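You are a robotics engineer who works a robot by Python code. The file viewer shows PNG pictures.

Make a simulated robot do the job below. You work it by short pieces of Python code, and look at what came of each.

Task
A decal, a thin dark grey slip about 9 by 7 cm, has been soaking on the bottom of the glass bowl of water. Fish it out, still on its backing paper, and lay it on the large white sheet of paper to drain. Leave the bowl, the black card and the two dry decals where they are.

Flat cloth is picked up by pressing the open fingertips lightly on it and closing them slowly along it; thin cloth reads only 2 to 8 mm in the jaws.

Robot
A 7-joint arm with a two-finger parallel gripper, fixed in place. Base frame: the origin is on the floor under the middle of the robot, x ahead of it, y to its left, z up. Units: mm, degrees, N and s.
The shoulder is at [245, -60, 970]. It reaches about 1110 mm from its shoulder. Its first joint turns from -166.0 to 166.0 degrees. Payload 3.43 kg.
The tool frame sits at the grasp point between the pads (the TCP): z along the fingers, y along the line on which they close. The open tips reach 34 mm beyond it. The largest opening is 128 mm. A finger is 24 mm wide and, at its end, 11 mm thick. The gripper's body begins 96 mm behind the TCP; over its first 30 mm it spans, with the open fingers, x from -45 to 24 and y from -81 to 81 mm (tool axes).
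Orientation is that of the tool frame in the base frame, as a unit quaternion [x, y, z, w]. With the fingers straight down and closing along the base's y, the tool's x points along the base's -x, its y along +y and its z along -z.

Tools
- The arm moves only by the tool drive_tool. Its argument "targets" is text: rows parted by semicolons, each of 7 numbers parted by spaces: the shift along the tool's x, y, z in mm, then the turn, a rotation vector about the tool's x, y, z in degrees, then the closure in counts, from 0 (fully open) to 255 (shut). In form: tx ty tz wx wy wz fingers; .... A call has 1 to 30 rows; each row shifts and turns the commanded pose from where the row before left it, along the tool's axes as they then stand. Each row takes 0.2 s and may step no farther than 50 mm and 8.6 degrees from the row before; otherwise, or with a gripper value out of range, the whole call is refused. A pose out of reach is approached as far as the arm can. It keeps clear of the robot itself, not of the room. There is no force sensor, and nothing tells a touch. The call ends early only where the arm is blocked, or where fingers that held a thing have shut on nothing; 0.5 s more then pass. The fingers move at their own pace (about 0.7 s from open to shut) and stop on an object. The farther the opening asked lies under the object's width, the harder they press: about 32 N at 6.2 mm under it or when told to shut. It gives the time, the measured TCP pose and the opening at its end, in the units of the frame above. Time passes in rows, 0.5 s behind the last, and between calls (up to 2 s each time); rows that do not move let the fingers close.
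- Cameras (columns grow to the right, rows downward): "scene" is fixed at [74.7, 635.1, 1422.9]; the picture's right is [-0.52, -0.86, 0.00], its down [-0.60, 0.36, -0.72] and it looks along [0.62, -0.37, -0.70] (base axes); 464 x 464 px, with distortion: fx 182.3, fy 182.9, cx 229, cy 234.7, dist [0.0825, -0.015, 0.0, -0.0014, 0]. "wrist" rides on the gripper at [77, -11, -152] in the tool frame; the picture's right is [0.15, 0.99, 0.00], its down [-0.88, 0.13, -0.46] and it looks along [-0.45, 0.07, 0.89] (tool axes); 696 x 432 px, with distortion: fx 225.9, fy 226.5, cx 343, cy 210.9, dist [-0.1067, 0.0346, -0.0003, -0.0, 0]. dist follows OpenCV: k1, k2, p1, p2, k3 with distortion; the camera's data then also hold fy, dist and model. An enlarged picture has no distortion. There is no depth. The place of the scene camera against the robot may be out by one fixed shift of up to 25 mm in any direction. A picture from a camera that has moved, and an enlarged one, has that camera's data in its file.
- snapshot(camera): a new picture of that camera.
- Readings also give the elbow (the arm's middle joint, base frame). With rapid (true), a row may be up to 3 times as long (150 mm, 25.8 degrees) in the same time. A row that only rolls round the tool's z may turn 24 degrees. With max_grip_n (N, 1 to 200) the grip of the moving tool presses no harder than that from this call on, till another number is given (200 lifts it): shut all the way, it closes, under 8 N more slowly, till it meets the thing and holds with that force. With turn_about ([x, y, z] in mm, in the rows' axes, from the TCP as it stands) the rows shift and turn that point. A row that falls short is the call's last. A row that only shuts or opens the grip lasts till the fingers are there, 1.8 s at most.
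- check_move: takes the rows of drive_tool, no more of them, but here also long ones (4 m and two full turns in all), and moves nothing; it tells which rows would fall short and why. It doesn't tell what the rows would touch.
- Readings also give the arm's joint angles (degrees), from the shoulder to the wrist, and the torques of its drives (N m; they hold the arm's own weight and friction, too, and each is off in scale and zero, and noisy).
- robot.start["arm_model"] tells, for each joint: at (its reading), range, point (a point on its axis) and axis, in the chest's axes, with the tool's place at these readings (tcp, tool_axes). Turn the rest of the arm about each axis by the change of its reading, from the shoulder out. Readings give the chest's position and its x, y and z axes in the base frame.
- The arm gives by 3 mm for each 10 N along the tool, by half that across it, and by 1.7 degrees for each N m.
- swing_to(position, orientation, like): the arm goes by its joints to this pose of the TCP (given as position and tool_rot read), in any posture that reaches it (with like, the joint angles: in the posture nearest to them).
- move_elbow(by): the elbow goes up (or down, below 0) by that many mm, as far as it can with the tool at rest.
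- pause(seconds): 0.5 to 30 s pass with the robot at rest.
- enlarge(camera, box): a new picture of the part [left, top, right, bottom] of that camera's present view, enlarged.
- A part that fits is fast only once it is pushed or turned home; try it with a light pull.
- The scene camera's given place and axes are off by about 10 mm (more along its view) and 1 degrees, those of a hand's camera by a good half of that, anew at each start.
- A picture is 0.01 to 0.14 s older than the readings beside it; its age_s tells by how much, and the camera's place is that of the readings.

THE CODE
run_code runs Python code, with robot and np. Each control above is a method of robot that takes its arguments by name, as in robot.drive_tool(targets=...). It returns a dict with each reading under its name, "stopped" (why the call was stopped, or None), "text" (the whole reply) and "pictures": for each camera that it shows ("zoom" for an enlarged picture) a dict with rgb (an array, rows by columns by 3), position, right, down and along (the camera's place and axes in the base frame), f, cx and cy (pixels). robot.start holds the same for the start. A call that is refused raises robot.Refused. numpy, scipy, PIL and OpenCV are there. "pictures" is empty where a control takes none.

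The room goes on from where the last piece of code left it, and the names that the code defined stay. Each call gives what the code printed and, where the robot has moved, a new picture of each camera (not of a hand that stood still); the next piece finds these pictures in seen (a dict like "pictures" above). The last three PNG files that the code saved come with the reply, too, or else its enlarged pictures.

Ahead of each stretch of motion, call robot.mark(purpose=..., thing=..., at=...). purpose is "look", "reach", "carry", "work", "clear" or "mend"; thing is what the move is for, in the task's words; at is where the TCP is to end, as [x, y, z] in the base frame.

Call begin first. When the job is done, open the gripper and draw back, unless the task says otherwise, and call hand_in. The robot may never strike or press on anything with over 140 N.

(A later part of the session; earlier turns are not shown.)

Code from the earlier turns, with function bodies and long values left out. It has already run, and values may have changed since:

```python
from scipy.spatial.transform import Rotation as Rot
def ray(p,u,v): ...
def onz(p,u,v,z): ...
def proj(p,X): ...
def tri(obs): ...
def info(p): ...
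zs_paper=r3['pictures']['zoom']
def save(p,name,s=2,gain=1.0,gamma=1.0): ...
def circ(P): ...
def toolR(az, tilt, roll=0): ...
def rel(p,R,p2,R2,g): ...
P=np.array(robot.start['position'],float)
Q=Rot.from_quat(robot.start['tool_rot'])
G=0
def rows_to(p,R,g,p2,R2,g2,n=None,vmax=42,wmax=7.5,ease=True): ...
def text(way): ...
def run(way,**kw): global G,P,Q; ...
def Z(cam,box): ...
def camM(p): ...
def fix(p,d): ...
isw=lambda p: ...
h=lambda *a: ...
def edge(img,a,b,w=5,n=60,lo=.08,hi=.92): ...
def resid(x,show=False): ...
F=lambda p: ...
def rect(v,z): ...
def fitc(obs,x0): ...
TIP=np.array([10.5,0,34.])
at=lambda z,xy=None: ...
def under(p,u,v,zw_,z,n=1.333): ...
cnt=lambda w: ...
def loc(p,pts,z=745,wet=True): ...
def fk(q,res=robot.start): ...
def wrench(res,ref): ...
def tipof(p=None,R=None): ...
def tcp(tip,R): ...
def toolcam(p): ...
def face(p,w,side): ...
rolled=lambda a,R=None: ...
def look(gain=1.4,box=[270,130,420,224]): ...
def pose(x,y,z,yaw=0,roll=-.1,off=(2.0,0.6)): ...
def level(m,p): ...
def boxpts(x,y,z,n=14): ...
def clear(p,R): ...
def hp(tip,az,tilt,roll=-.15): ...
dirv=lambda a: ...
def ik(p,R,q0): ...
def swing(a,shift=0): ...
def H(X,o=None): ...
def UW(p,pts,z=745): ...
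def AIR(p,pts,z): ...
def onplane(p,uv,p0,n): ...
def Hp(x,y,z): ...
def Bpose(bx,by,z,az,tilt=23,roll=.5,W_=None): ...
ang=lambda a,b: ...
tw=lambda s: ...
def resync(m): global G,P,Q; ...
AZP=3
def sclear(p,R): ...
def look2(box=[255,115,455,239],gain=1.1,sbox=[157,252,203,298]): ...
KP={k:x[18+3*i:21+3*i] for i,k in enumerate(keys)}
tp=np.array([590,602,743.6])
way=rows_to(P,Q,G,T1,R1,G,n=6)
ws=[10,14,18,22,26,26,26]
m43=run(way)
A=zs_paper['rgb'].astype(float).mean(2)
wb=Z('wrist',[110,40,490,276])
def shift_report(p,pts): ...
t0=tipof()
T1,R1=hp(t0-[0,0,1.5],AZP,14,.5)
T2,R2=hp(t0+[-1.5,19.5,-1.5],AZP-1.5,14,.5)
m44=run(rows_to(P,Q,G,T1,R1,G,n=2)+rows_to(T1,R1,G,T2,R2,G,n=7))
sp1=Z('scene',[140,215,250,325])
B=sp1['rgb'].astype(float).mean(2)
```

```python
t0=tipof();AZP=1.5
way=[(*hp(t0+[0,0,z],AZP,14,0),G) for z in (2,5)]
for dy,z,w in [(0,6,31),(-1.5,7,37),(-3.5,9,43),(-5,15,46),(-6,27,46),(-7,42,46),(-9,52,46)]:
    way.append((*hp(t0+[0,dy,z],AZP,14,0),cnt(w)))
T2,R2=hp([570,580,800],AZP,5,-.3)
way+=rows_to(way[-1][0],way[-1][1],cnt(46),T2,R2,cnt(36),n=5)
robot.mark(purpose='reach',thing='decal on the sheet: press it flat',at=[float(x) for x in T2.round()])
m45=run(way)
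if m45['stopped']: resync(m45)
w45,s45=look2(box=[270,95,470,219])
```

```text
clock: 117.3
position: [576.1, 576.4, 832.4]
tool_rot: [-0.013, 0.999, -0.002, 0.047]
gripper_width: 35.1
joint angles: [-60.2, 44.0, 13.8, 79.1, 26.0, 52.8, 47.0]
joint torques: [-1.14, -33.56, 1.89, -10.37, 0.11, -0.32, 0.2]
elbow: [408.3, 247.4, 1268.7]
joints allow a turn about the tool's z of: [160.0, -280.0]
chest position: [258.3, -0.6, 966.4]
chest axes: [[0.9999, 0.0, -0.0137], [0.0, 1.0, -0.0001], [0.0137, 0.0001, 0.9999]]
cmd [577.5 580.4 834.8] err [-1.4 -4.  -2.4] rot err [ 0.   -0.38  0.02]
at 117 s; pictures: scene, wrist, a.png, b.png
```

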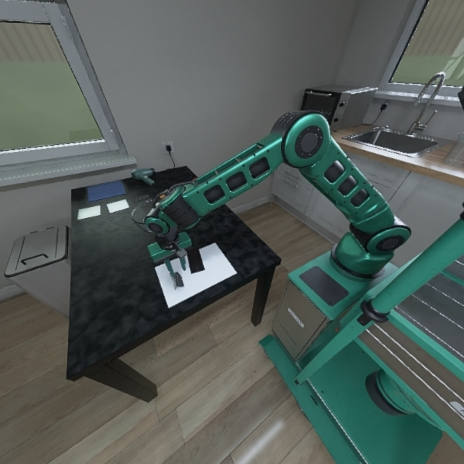

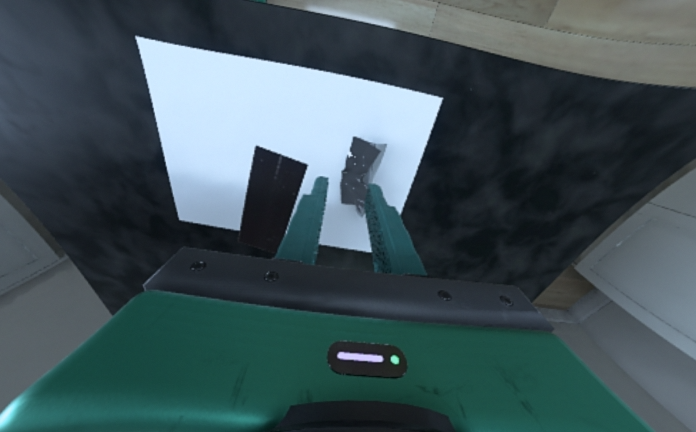

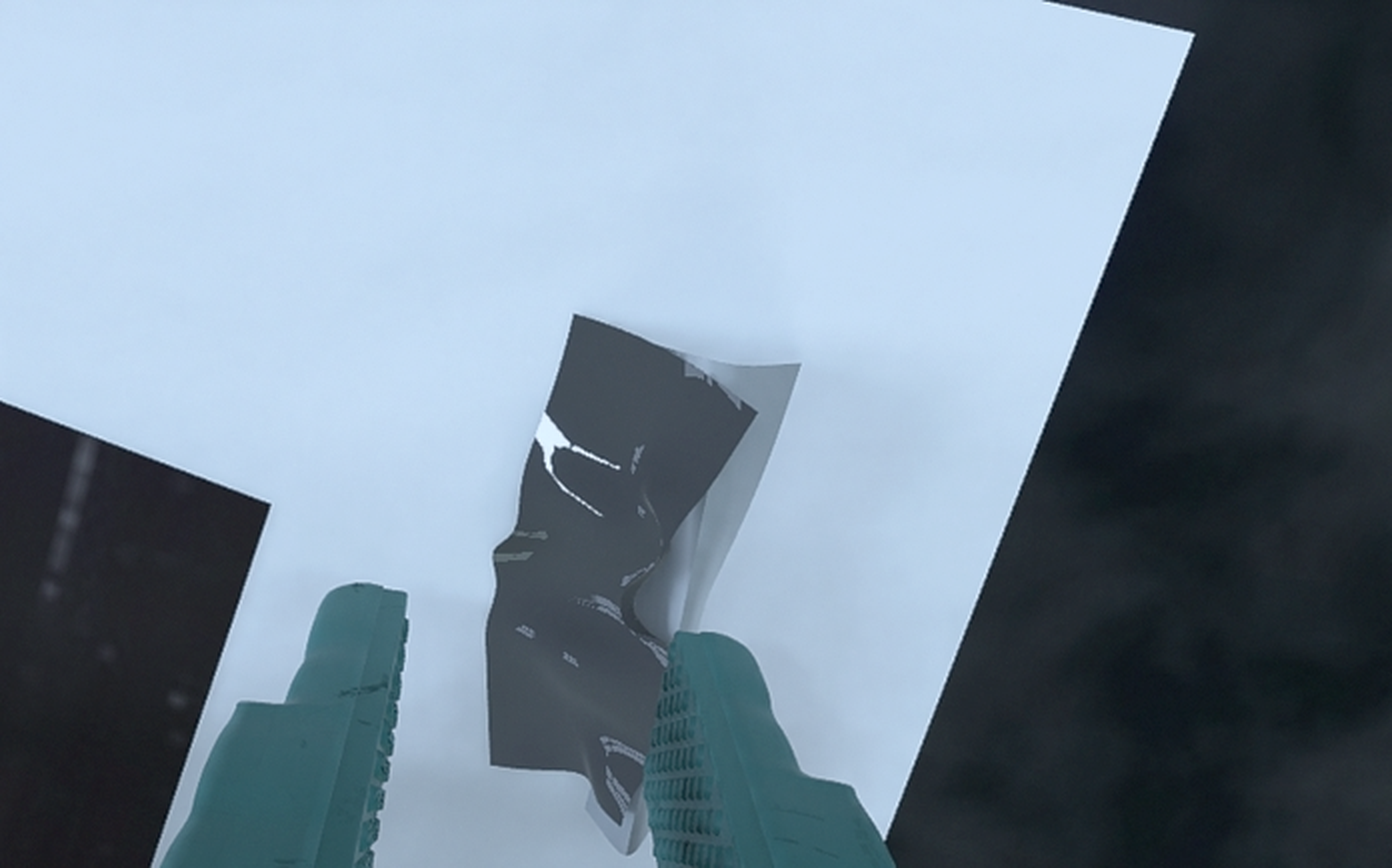

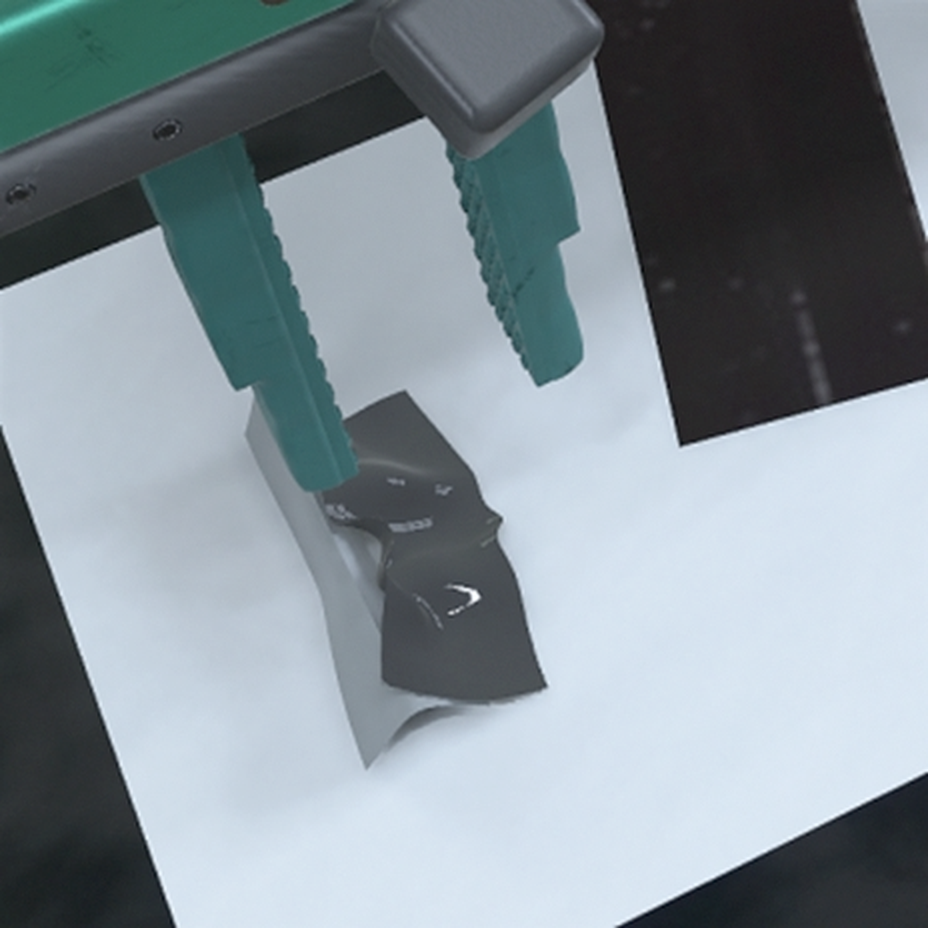

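```python
w45b=Z('wrist',[310,130,440,222]);s45b=Z('scene',[165,268,190,293]);save(w45b,'a.png',2,1.1,.8);save(s45b,'b.png',2,1.1,.8)
for n,a,b in (('bk NR',(801,363),(366,769)),('film NL',(574,314),(548,687)),('film FL',(490,765),(406,391)),('film NR',(758,412),(383,682)),('crest near',(745,366),(420,712))):
    X,r_=tri([(F(w45),*h(*a)),(F(s45),*h(*b))]);print(n,X.round(1),np.round(r_,1))
print('right edge',AIR(s45,[(366,769),(340,690),(320,595),(290,530),(245,435)],740).round(1))
tz=np.array(m45['position'])+Rot.from_quat(m45['tool_rot']).apply(TIP);print(tz,tipof())
print(tri([(F(w45),*h(678,631)),(F(s45),*h(357,476))]),tri([(F(w45),*h(406,592)),(F(s45),*h(540,386))]))
```

```text
bk NR [543.8 615.1 737.2] [1. 1.]
film NL [542.1 577.6 738. ] [1. 1.]
film FL [628.5 577.8 734.2] [0.8 0.8]
film NR [547.2 606.3 757.1] [0.9 0.9]
crest near [541.9 602.9 750.9] [0. 0.]
right edge [[542.6 616.  740. ]
 [562.2 614.6 740. ]
 [585.5 611.  740. ]
 [603.7 611.3 740. ]
 [631.5 612.  740. ]]
[568.84326783 576.03112428 797.56533668] [570. 580. 800.]
(array([569.61194684, 596.43135553, 791.35315821]), [np.float64(0.9221765830942472), np.float64(0.9221765830941493)]) (array([568.18418164, 558.65021513, 795.73539052]), [np.float64(0.9008470251165775), np.float64(0.9008470251163044)])
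at 117 s; pictures: a.png, b.png
```

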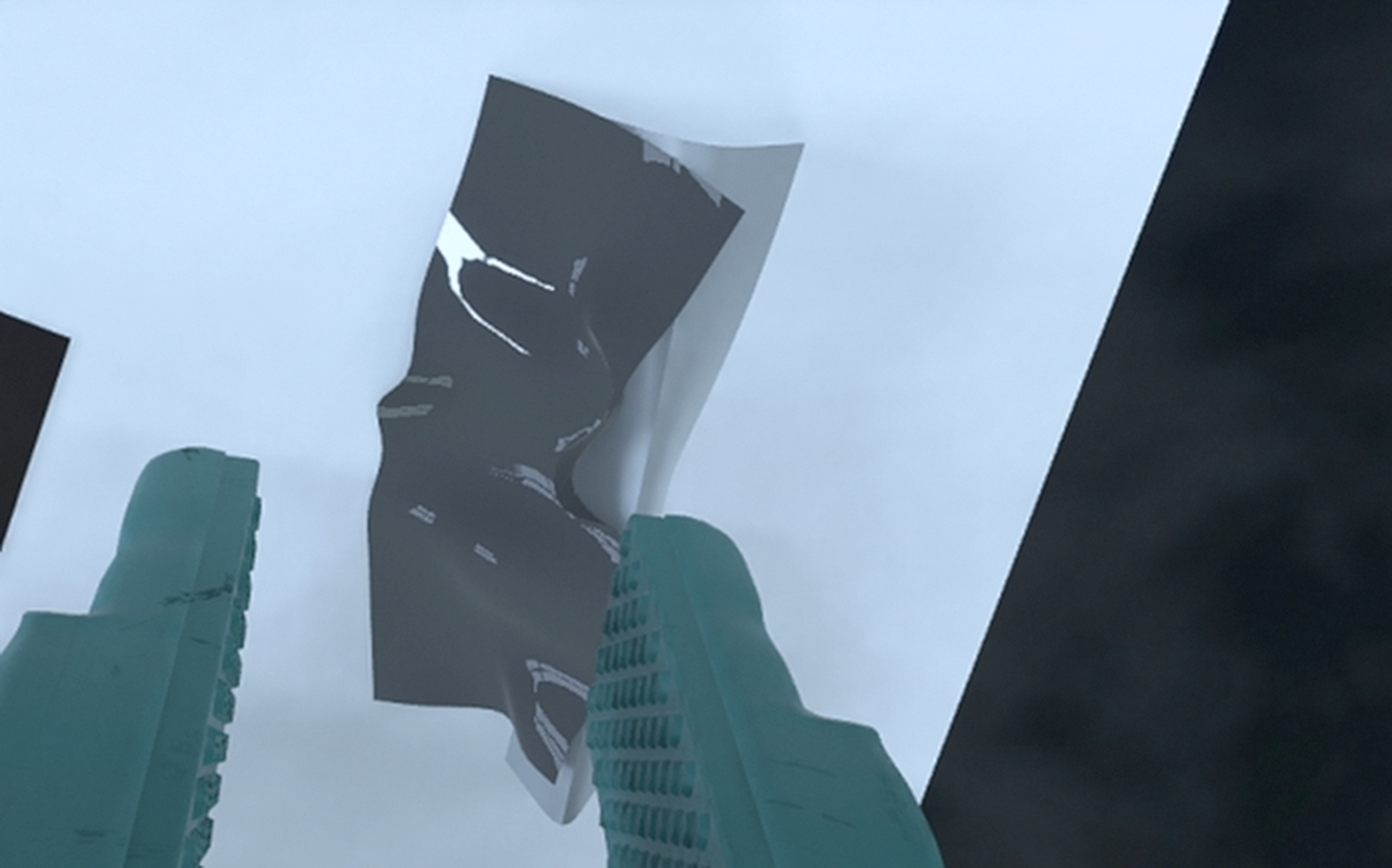

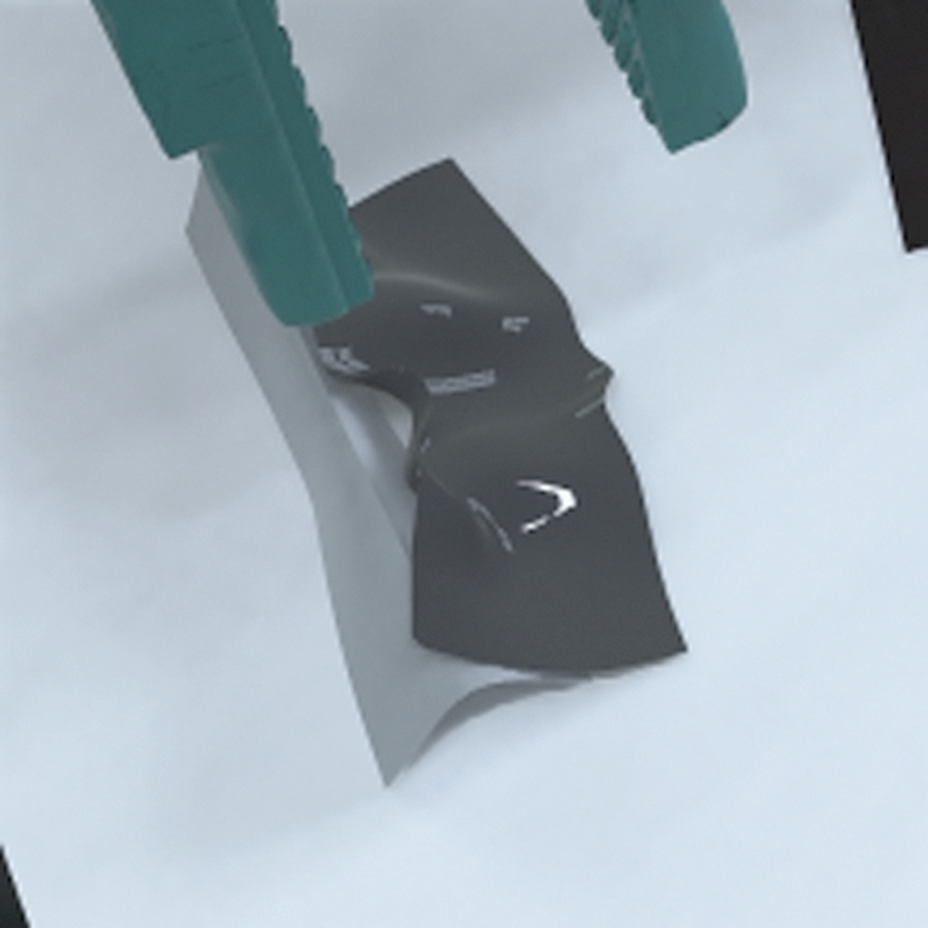

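```python
OFF2=np.array([1.5,3.3,0])
def Apose(x,y,z,az=1.0,tilt=6,roll=-.3,w=35.3):
    return hp(np.array([x,y,z])+OFF2-(w/2+5.5)*dirv(az+90),az,tilt,roll)
T1,R1=Apose(548,602.5,772)
way=rows_to(P,Q,G,T1,R1,G,n=4,ease=False)+[(*Apose(548,602.5,z),G) for z in (765,759,754,750,747,744.5,742.5,742)]
robot.mark(purpose='work',thing='decal on the sheet: press it flat',at=[float(x) for x in way[-1][0].round()])
m46=run(way)
if m46['stopped']: resync(m46)
w46,s46=look2(box=[280,150,460,262],sbox=[160,260,196,296])
```

```text
clock: 119.8
position: [553.3, 579.9, 776.5]
tool_rot: [-0.009, 0.998, 0.003, 0.056]
gripper_width: 35.1
joint angles: [-60.7, 47.0, 15.6, 82.9, 26.1, 45.4, 50.6]
joint torques: [-0.7, -31.51, 2.33, -8.94, 0.15, -0.42, 0.3]
elbow: [411.7, 260.3, 1254.2]
joints allow a turn about the tool's z of: [150.0, -280.0]
chest position: [258.2, -0.6, 966.5]
chest axes: [[0.9999, 0.0, -0.0136], [0.0, 1.0, 0.0], [0.0136, 0.0, 0.9999]]
cmd [556.8 583.  776.9] err [-3.5 -3.1 -0.4] rot err [-0.59 -0.43  0.01]
at 120 s; pictures: scene, wrist, a.png, b.png
```

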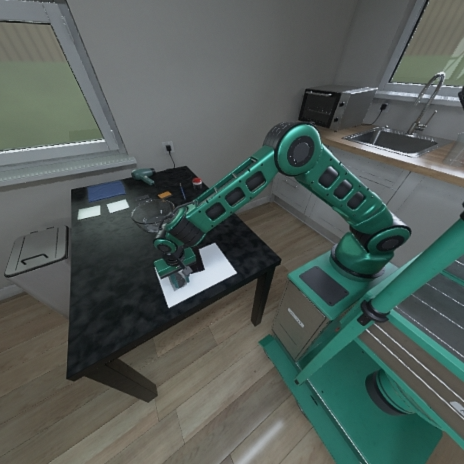

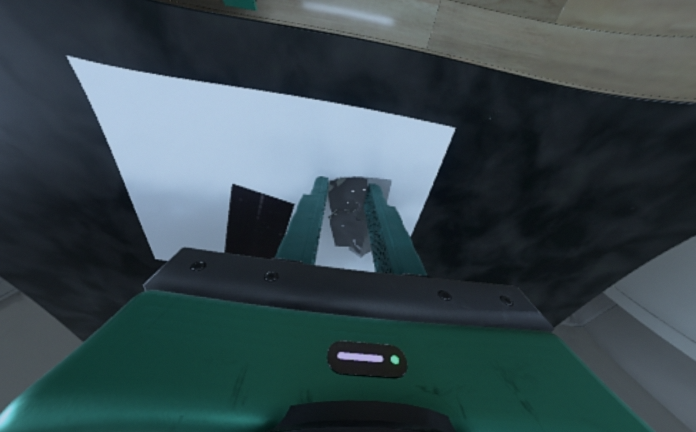

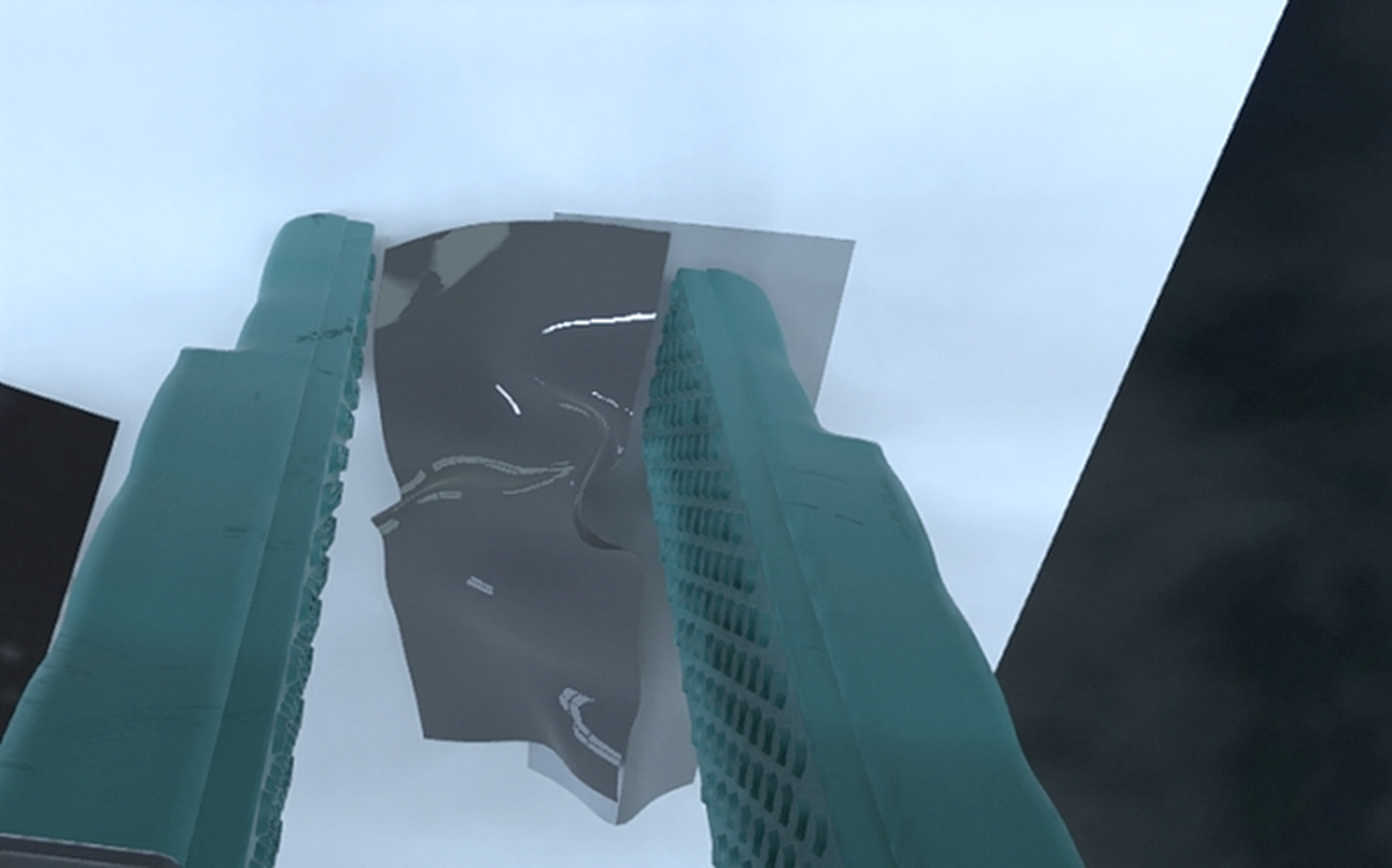

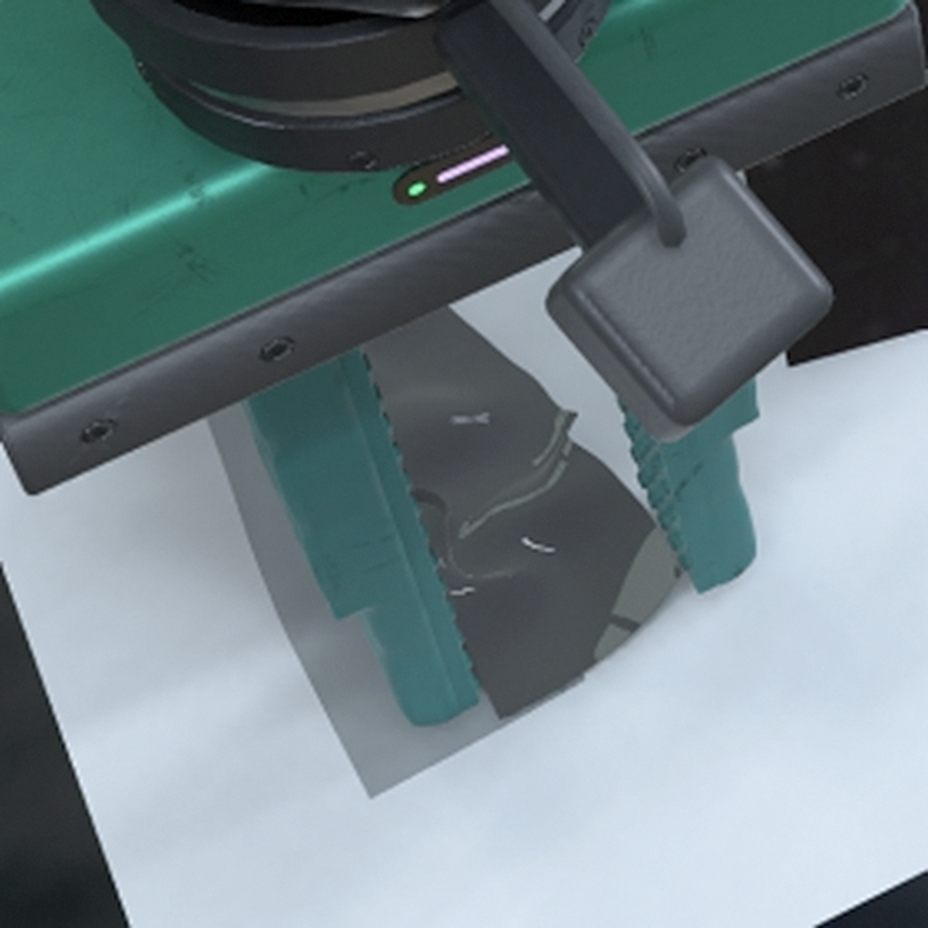

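```python
def hop(x0,y0,x1,y1,w0,w1,tilt0,tilt1,zt=768):
    o=[(*Apose(x0,y0,z,tilt=tilt0,w=w0),cnt(w0)) for z in (746,)]
    o+=[(*Apose(x0,y0+.5,753,tilt=tilt0,w=w0),cnt(w1))]
    for s,z in ((.1,zt-5),(.5,zt),(.9,zt-3),(1,758),(1,753),(1,749),(1,745.5),(1,742.5),(1,741)):
        o.append((*Apose(x0+(x1-x0)*s,y0+(y1-y0)*s,z,tilt=tilt0+(tilt1-tilt0)*s,roll=-.3-.7*s,w=w1),cnt(w1)))
    return o
way=hop(548,602.5,578,604,35.3,42,6,1)
robot.mark(purpose='work',thing='decal on the sheet: press it flat',at=[float(x) for x in way[-1][0].round()])
m47=run(way)
if m47['stopped']: resync(m47)
w47,s47=look2(box=[275,135,455,247],sbox=[160,260,196,296])
```

```text
clock: 122.2
position: [586.9, 579.5, 775.0]
tool_rot: [-0.01, 1.0, -0.004, 0.011]
gripper_width: 41.8
joint angles: [-56.8, 49.7, 15.7, 76.9, 23.0, 51.8, 47.5]
joint torques: [-0.31, -31.81, 2.6, -7.85, -0.22, -0.19, 0.24]
elbow: [439.2, 259.9, 1236.1]
joints allow a turn about the tool's z of: [160.0, -280.0]
chest position: [258.2, -0.7, 966.5]
chest axes: [[0.9999, 0.0, -0.0136], [0.0, 1.0, 0.0001], [0.0136, -0.0001, 0.9999]]
cmd [589.9 581.6 775.2] err [-3.  -2.1 -0.2] rot err [-0.53 -0.26 -0.13]
at 123 s; pictures: scene, wrist, a.png, b.png
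```

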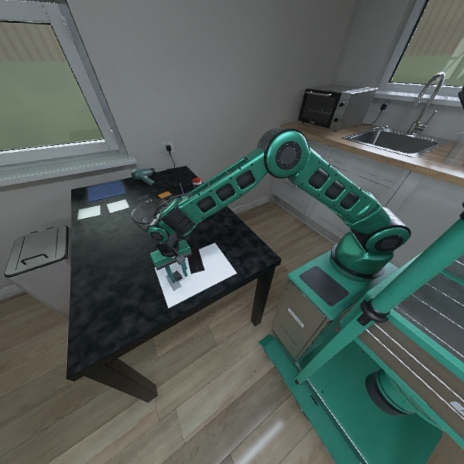

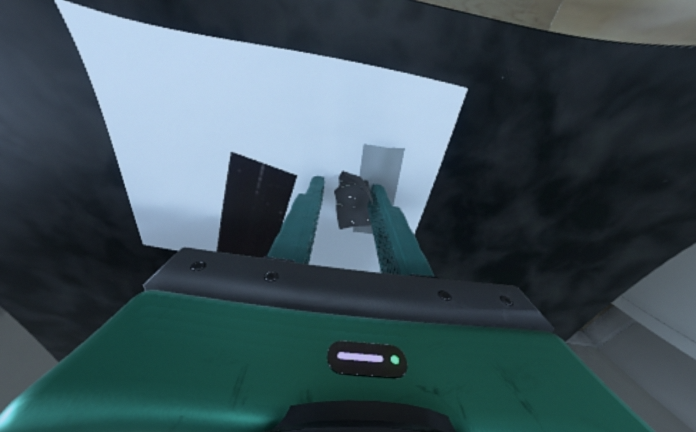

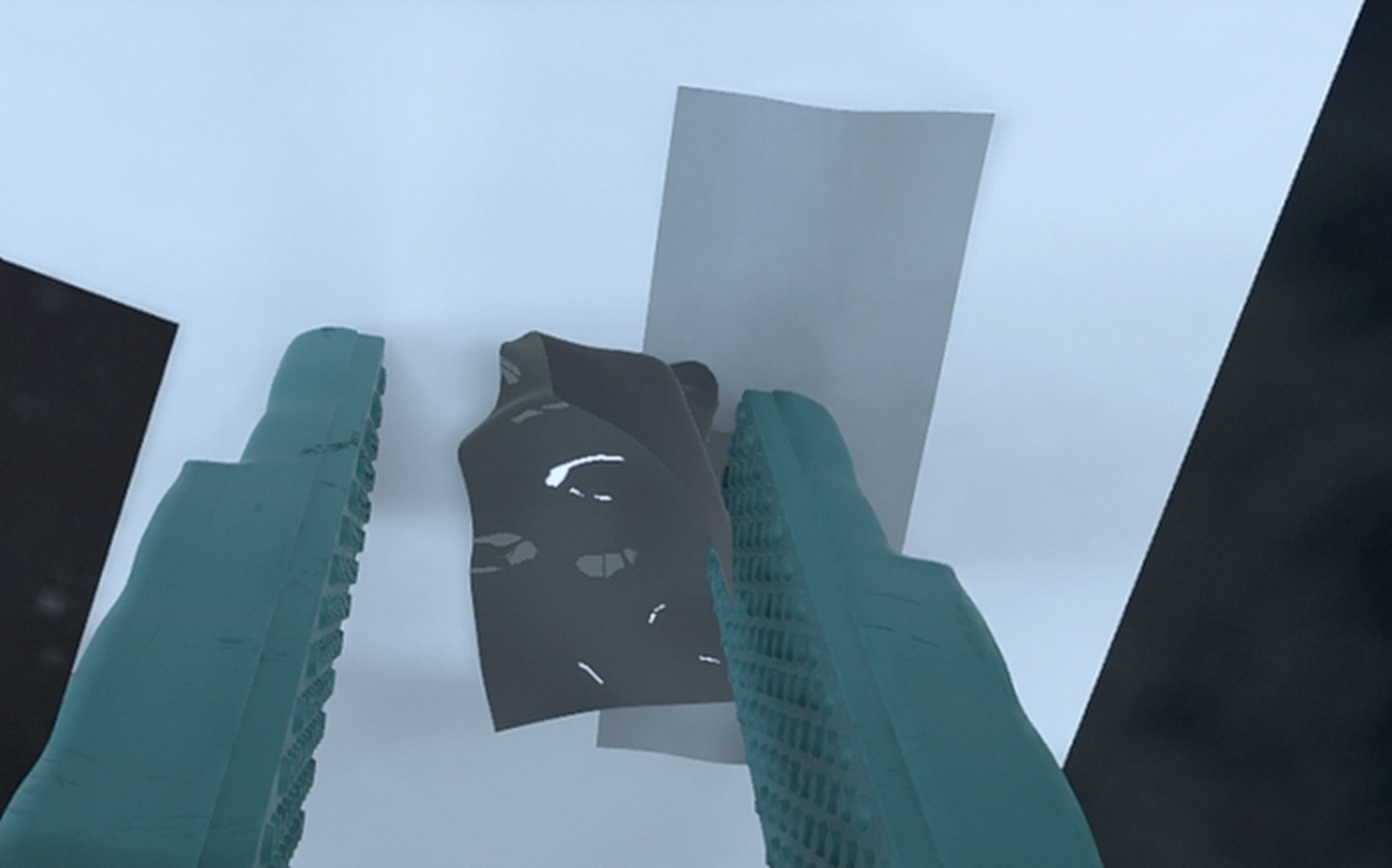

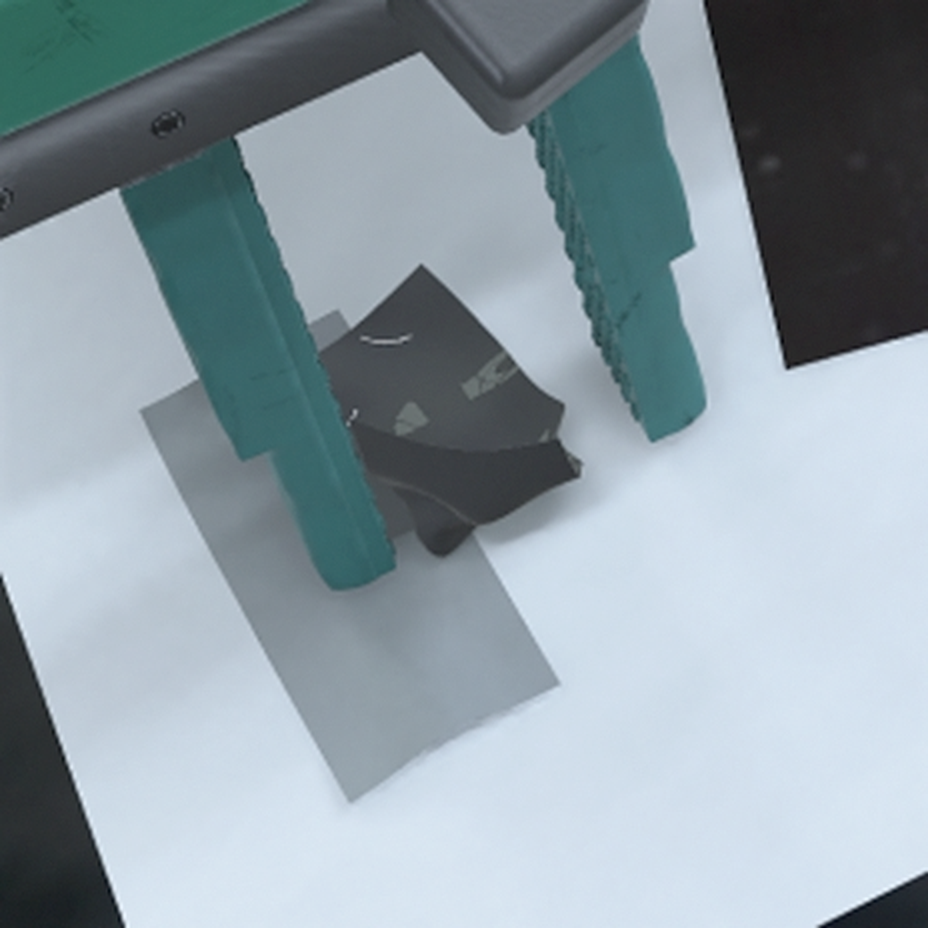

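```python
print(P,Q.as_quat() if hasattr(Q,'as_quat') else Q,G, tipof())
w48,s48=look2()
```

```text
[589.85558899 581.57330125 775.17286642] [-0.00880202  0.99988511 -0.00864972  0.00880202] 171.328125 [579.96248877 580.80403608 741.        ]
at 123 s; pictures: a.png, b.png
```

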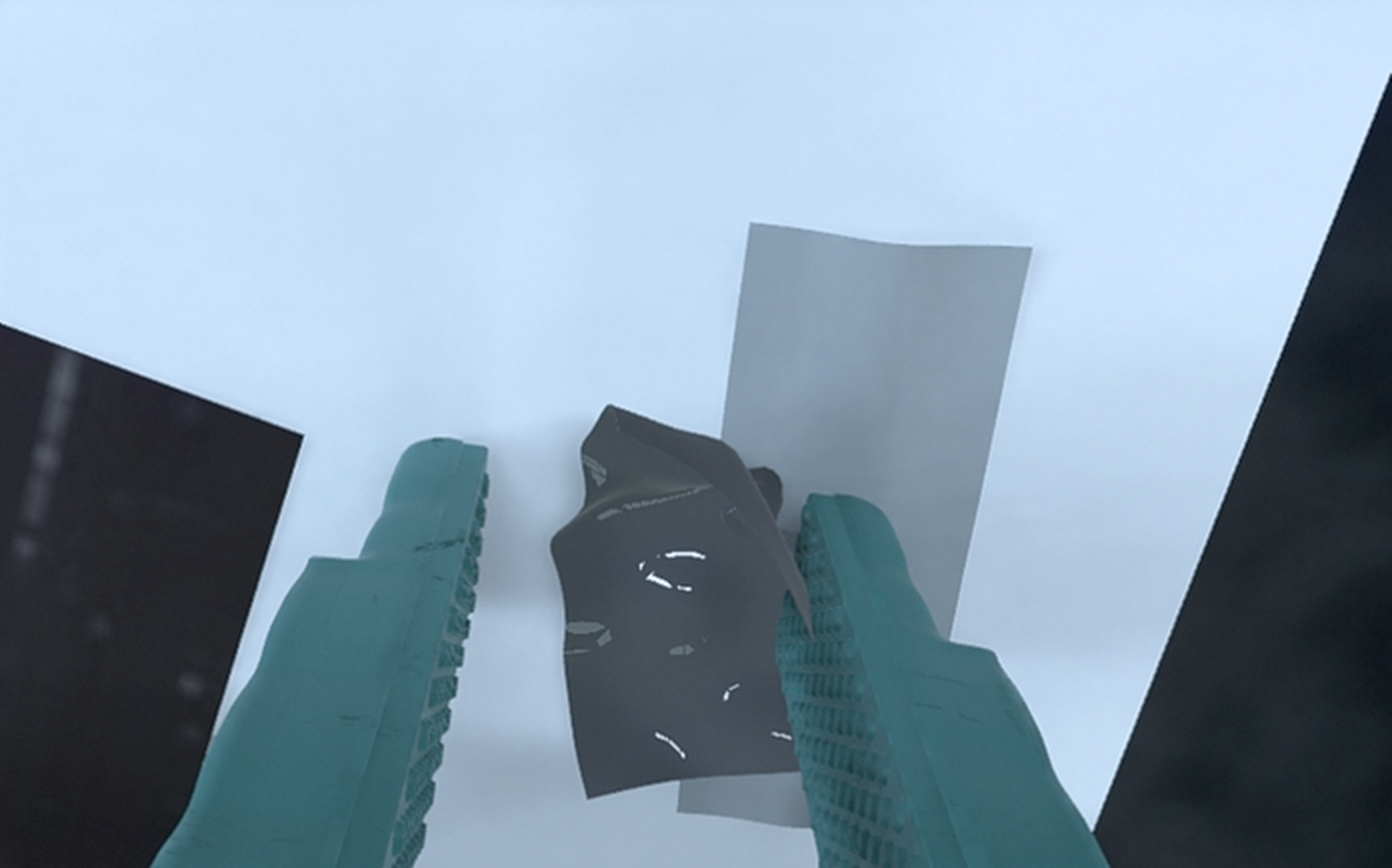

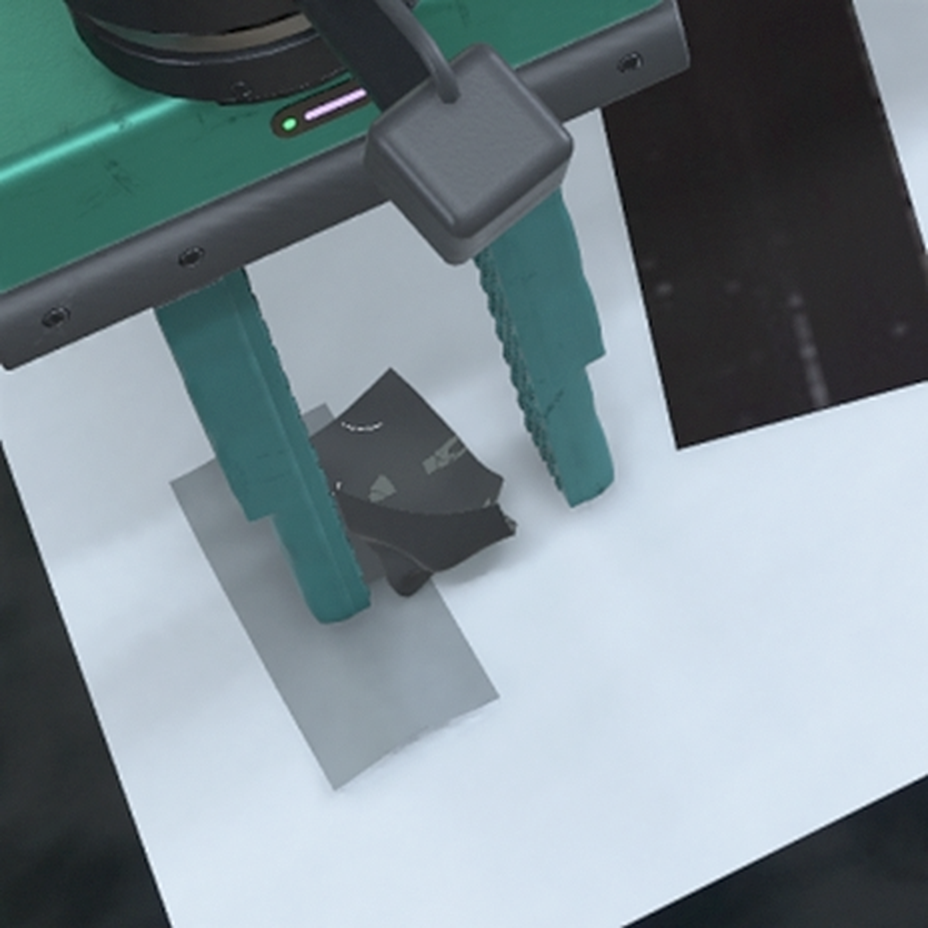

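```python
a=Z('wrist',[335,180,405,224]); b=Z('scene',[169,273,183,287])
save(a,'a.png',2,1.8,.8); save(b,'b.png',2,1.8,.8)
```

```text
at 123 s; pictures: a.png, b.png
```

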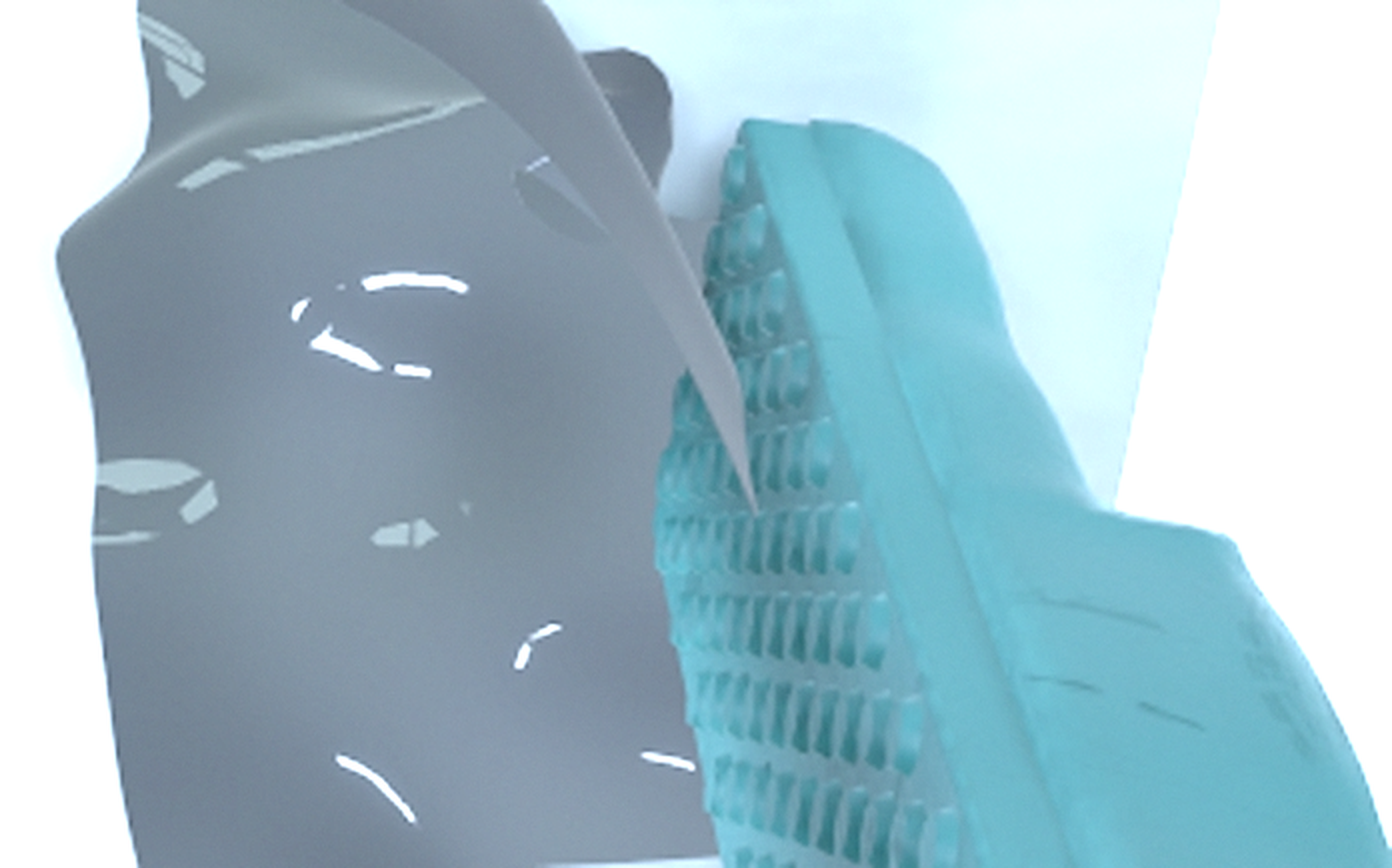

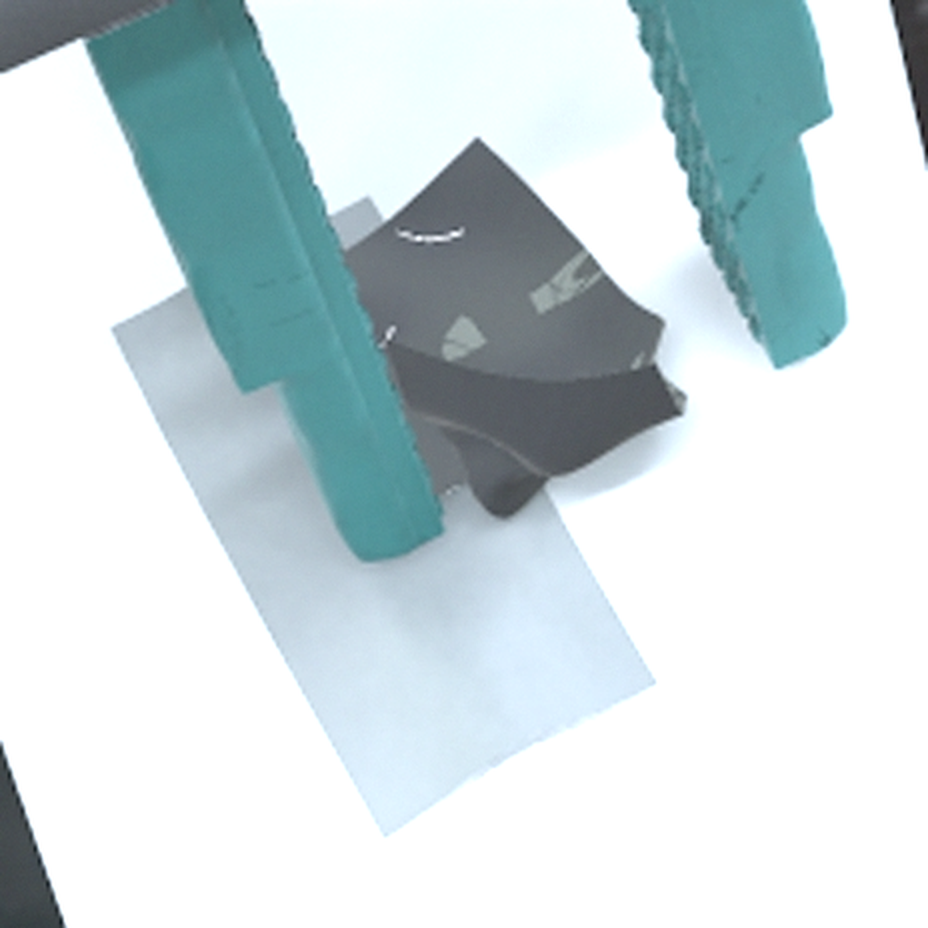

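```python
T=lambda pw,uw,ps,us: tri([(F(pw),*h(*uw)),(F(ps),*h(*us))])
for n,uw,us in [('corner at pad',(815,640),(336,490)),('far left',(588,798),(391,368)),('left bump',(550,545),(503,481)),('near left',(610,404),(516,530)),('near left2',(610,404),(500,503)),('loop',(765,467),(406,596)),('kink',(725,440),(433,574)),('b near left',(751,222),(499,696)),('b near right',(1032,248),(335,790)),('b far left',(677,812),(325,403)),('A inner tip',(807,494),(370,604)),('B inner tip',(487,447),(572,506))]:
    X,e=T(w48,uw,s48,us); print(n,X.round(1),np.round(e,1))
print(AIR(w48,[(751,222),(1032,248),(677,812),(588,798),(550,545),(800,772)],741).round(1))
```

```text
corner at pad [582.9 600.5 772.5] [0.8 0.8]
far left [624.4 579.5 748.5] [0.9 0.9]
left bump [587.  568.8 746.5] [0.9 0.9]
near left [560.3 572.5 766.4] [0.6 0.6]
near left2 [555.4 573.1 783.2] [1.9 1.9]
loop [573.1 595.1 743.2] [1.1 1.1]
kink [566.9 588.6 754.4] [1.8 1.8]
b near left [542.7 587.  741.8] [0.9 0.9]
b near right [540.6 622.  740.2] [0.9 0.9]
b far left [632.2 594.1 736.7] [1. 1.]
A inner tip [577.  601.9 740.3] [1.2 1.2]
B inner tip [575.5 558.7 744.5] [0.7 0.7]
[[542.6 586.2 741. ]
 [539.9 620.9 741. ]
 [628.5 592.9 741. ]
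 [628.3 579.4 741. ]
 [589.1 568.  741. ]
 [618.6 609.4 741. ]]
at 123 s; pictures: none, as the robot has not moved
```

```python
p1,R1=Apose(578,604,749,tilt=1,roll=-1,w=42)
p2,R2=Apose(548,606,749,tilt=1,roll=-1,w=42)
robot.mark(purpose='mend',thing='decal',at=list(map(float,p2)))
way=rows_to(P,Q,G,p1,R1,G,n=4)+rows_to(p1,R1,G,p2,R2,G,n=10)
m49=run(way)
w49,s49=look2()
```

```text
clock: 126.7
position: [558.1, 580.6, 780.0]
tool_rot: [-0.009, 1.0, -0.006, 0.012]
gripper_width: 42.1
joint angles: [-58.2, 48.3, 17.0, 79.3, 24.0, 51.0, 49.5]
joint torques: [-0.11, -34.38, 2.59, -9.95, -0.03, -0.05, 0.25]
elbow: [428.9, 259.1, 1245.0]
joints allow a turn about the tool's z of: [150.0, -280.0]
chest position: [258.3, -0.6, 966.5]
chest axes: [[0.9999, 0.0, -0.0137], [0.0, 1.0, -0.0001], [0.0137, 0.0001, 0.9999]]
cmd [559.9 583.6 783.2] err [-1.8 -3.  -3.2] rot err [-0.3  -0.37 -0.02]
at 127 s; pictures: scene, wrist, a.png, b.png
```

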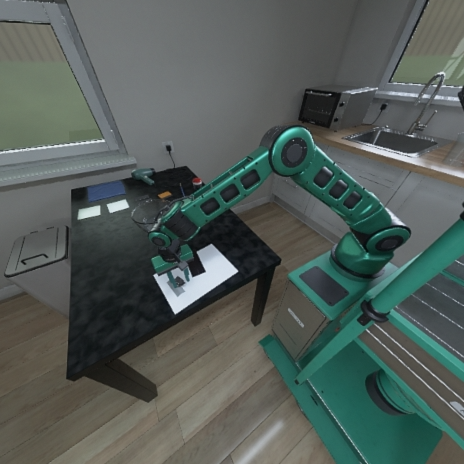

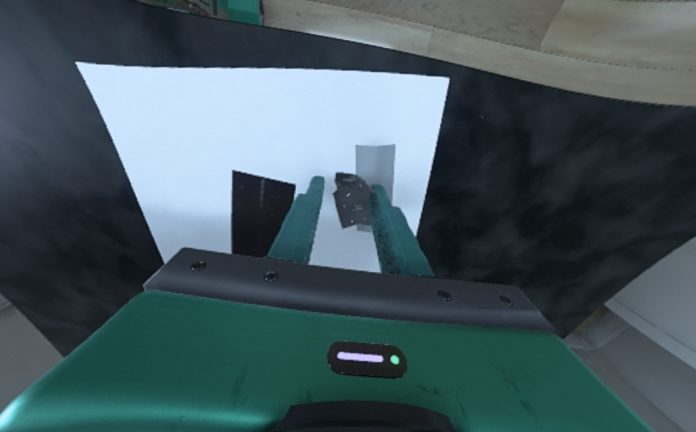

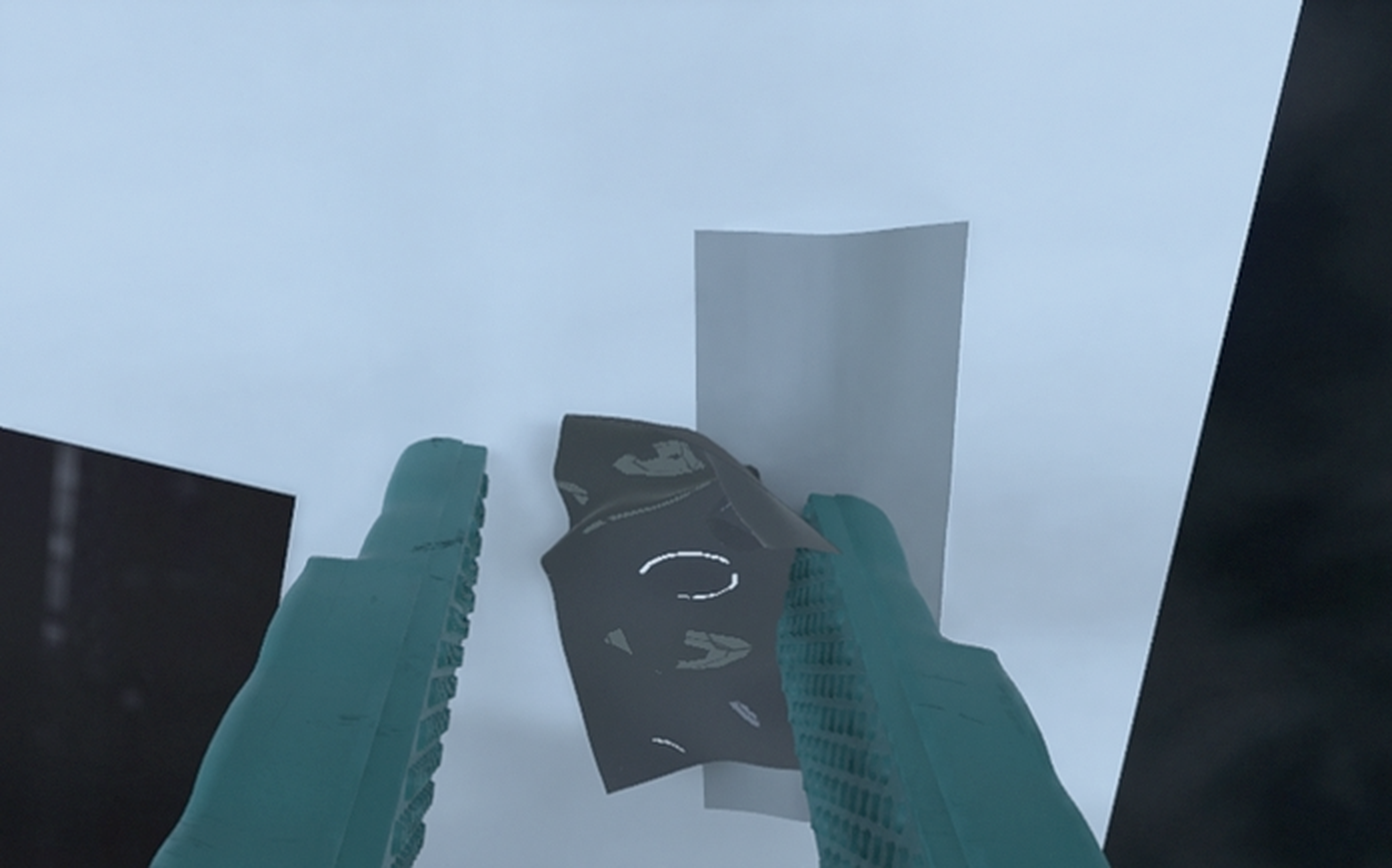

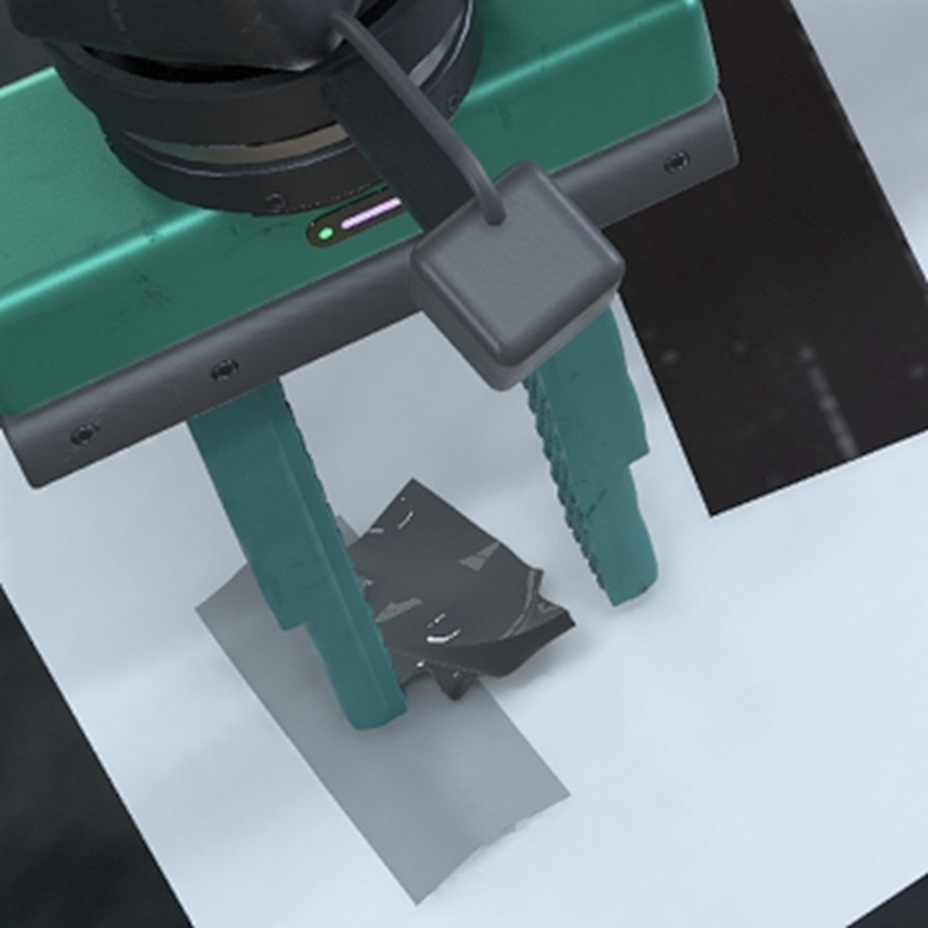

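```python
z49=Z('scene',[140,215,250,325]); save(z49,'a.png',2); save(zs_paper,'b.png',2)
b=Z('scene',[170,276,190,296]); save(b,'c.png',2,1.1,1.2)
```

```text
at 127 s; pictures: a.png, b.png, c.png
```

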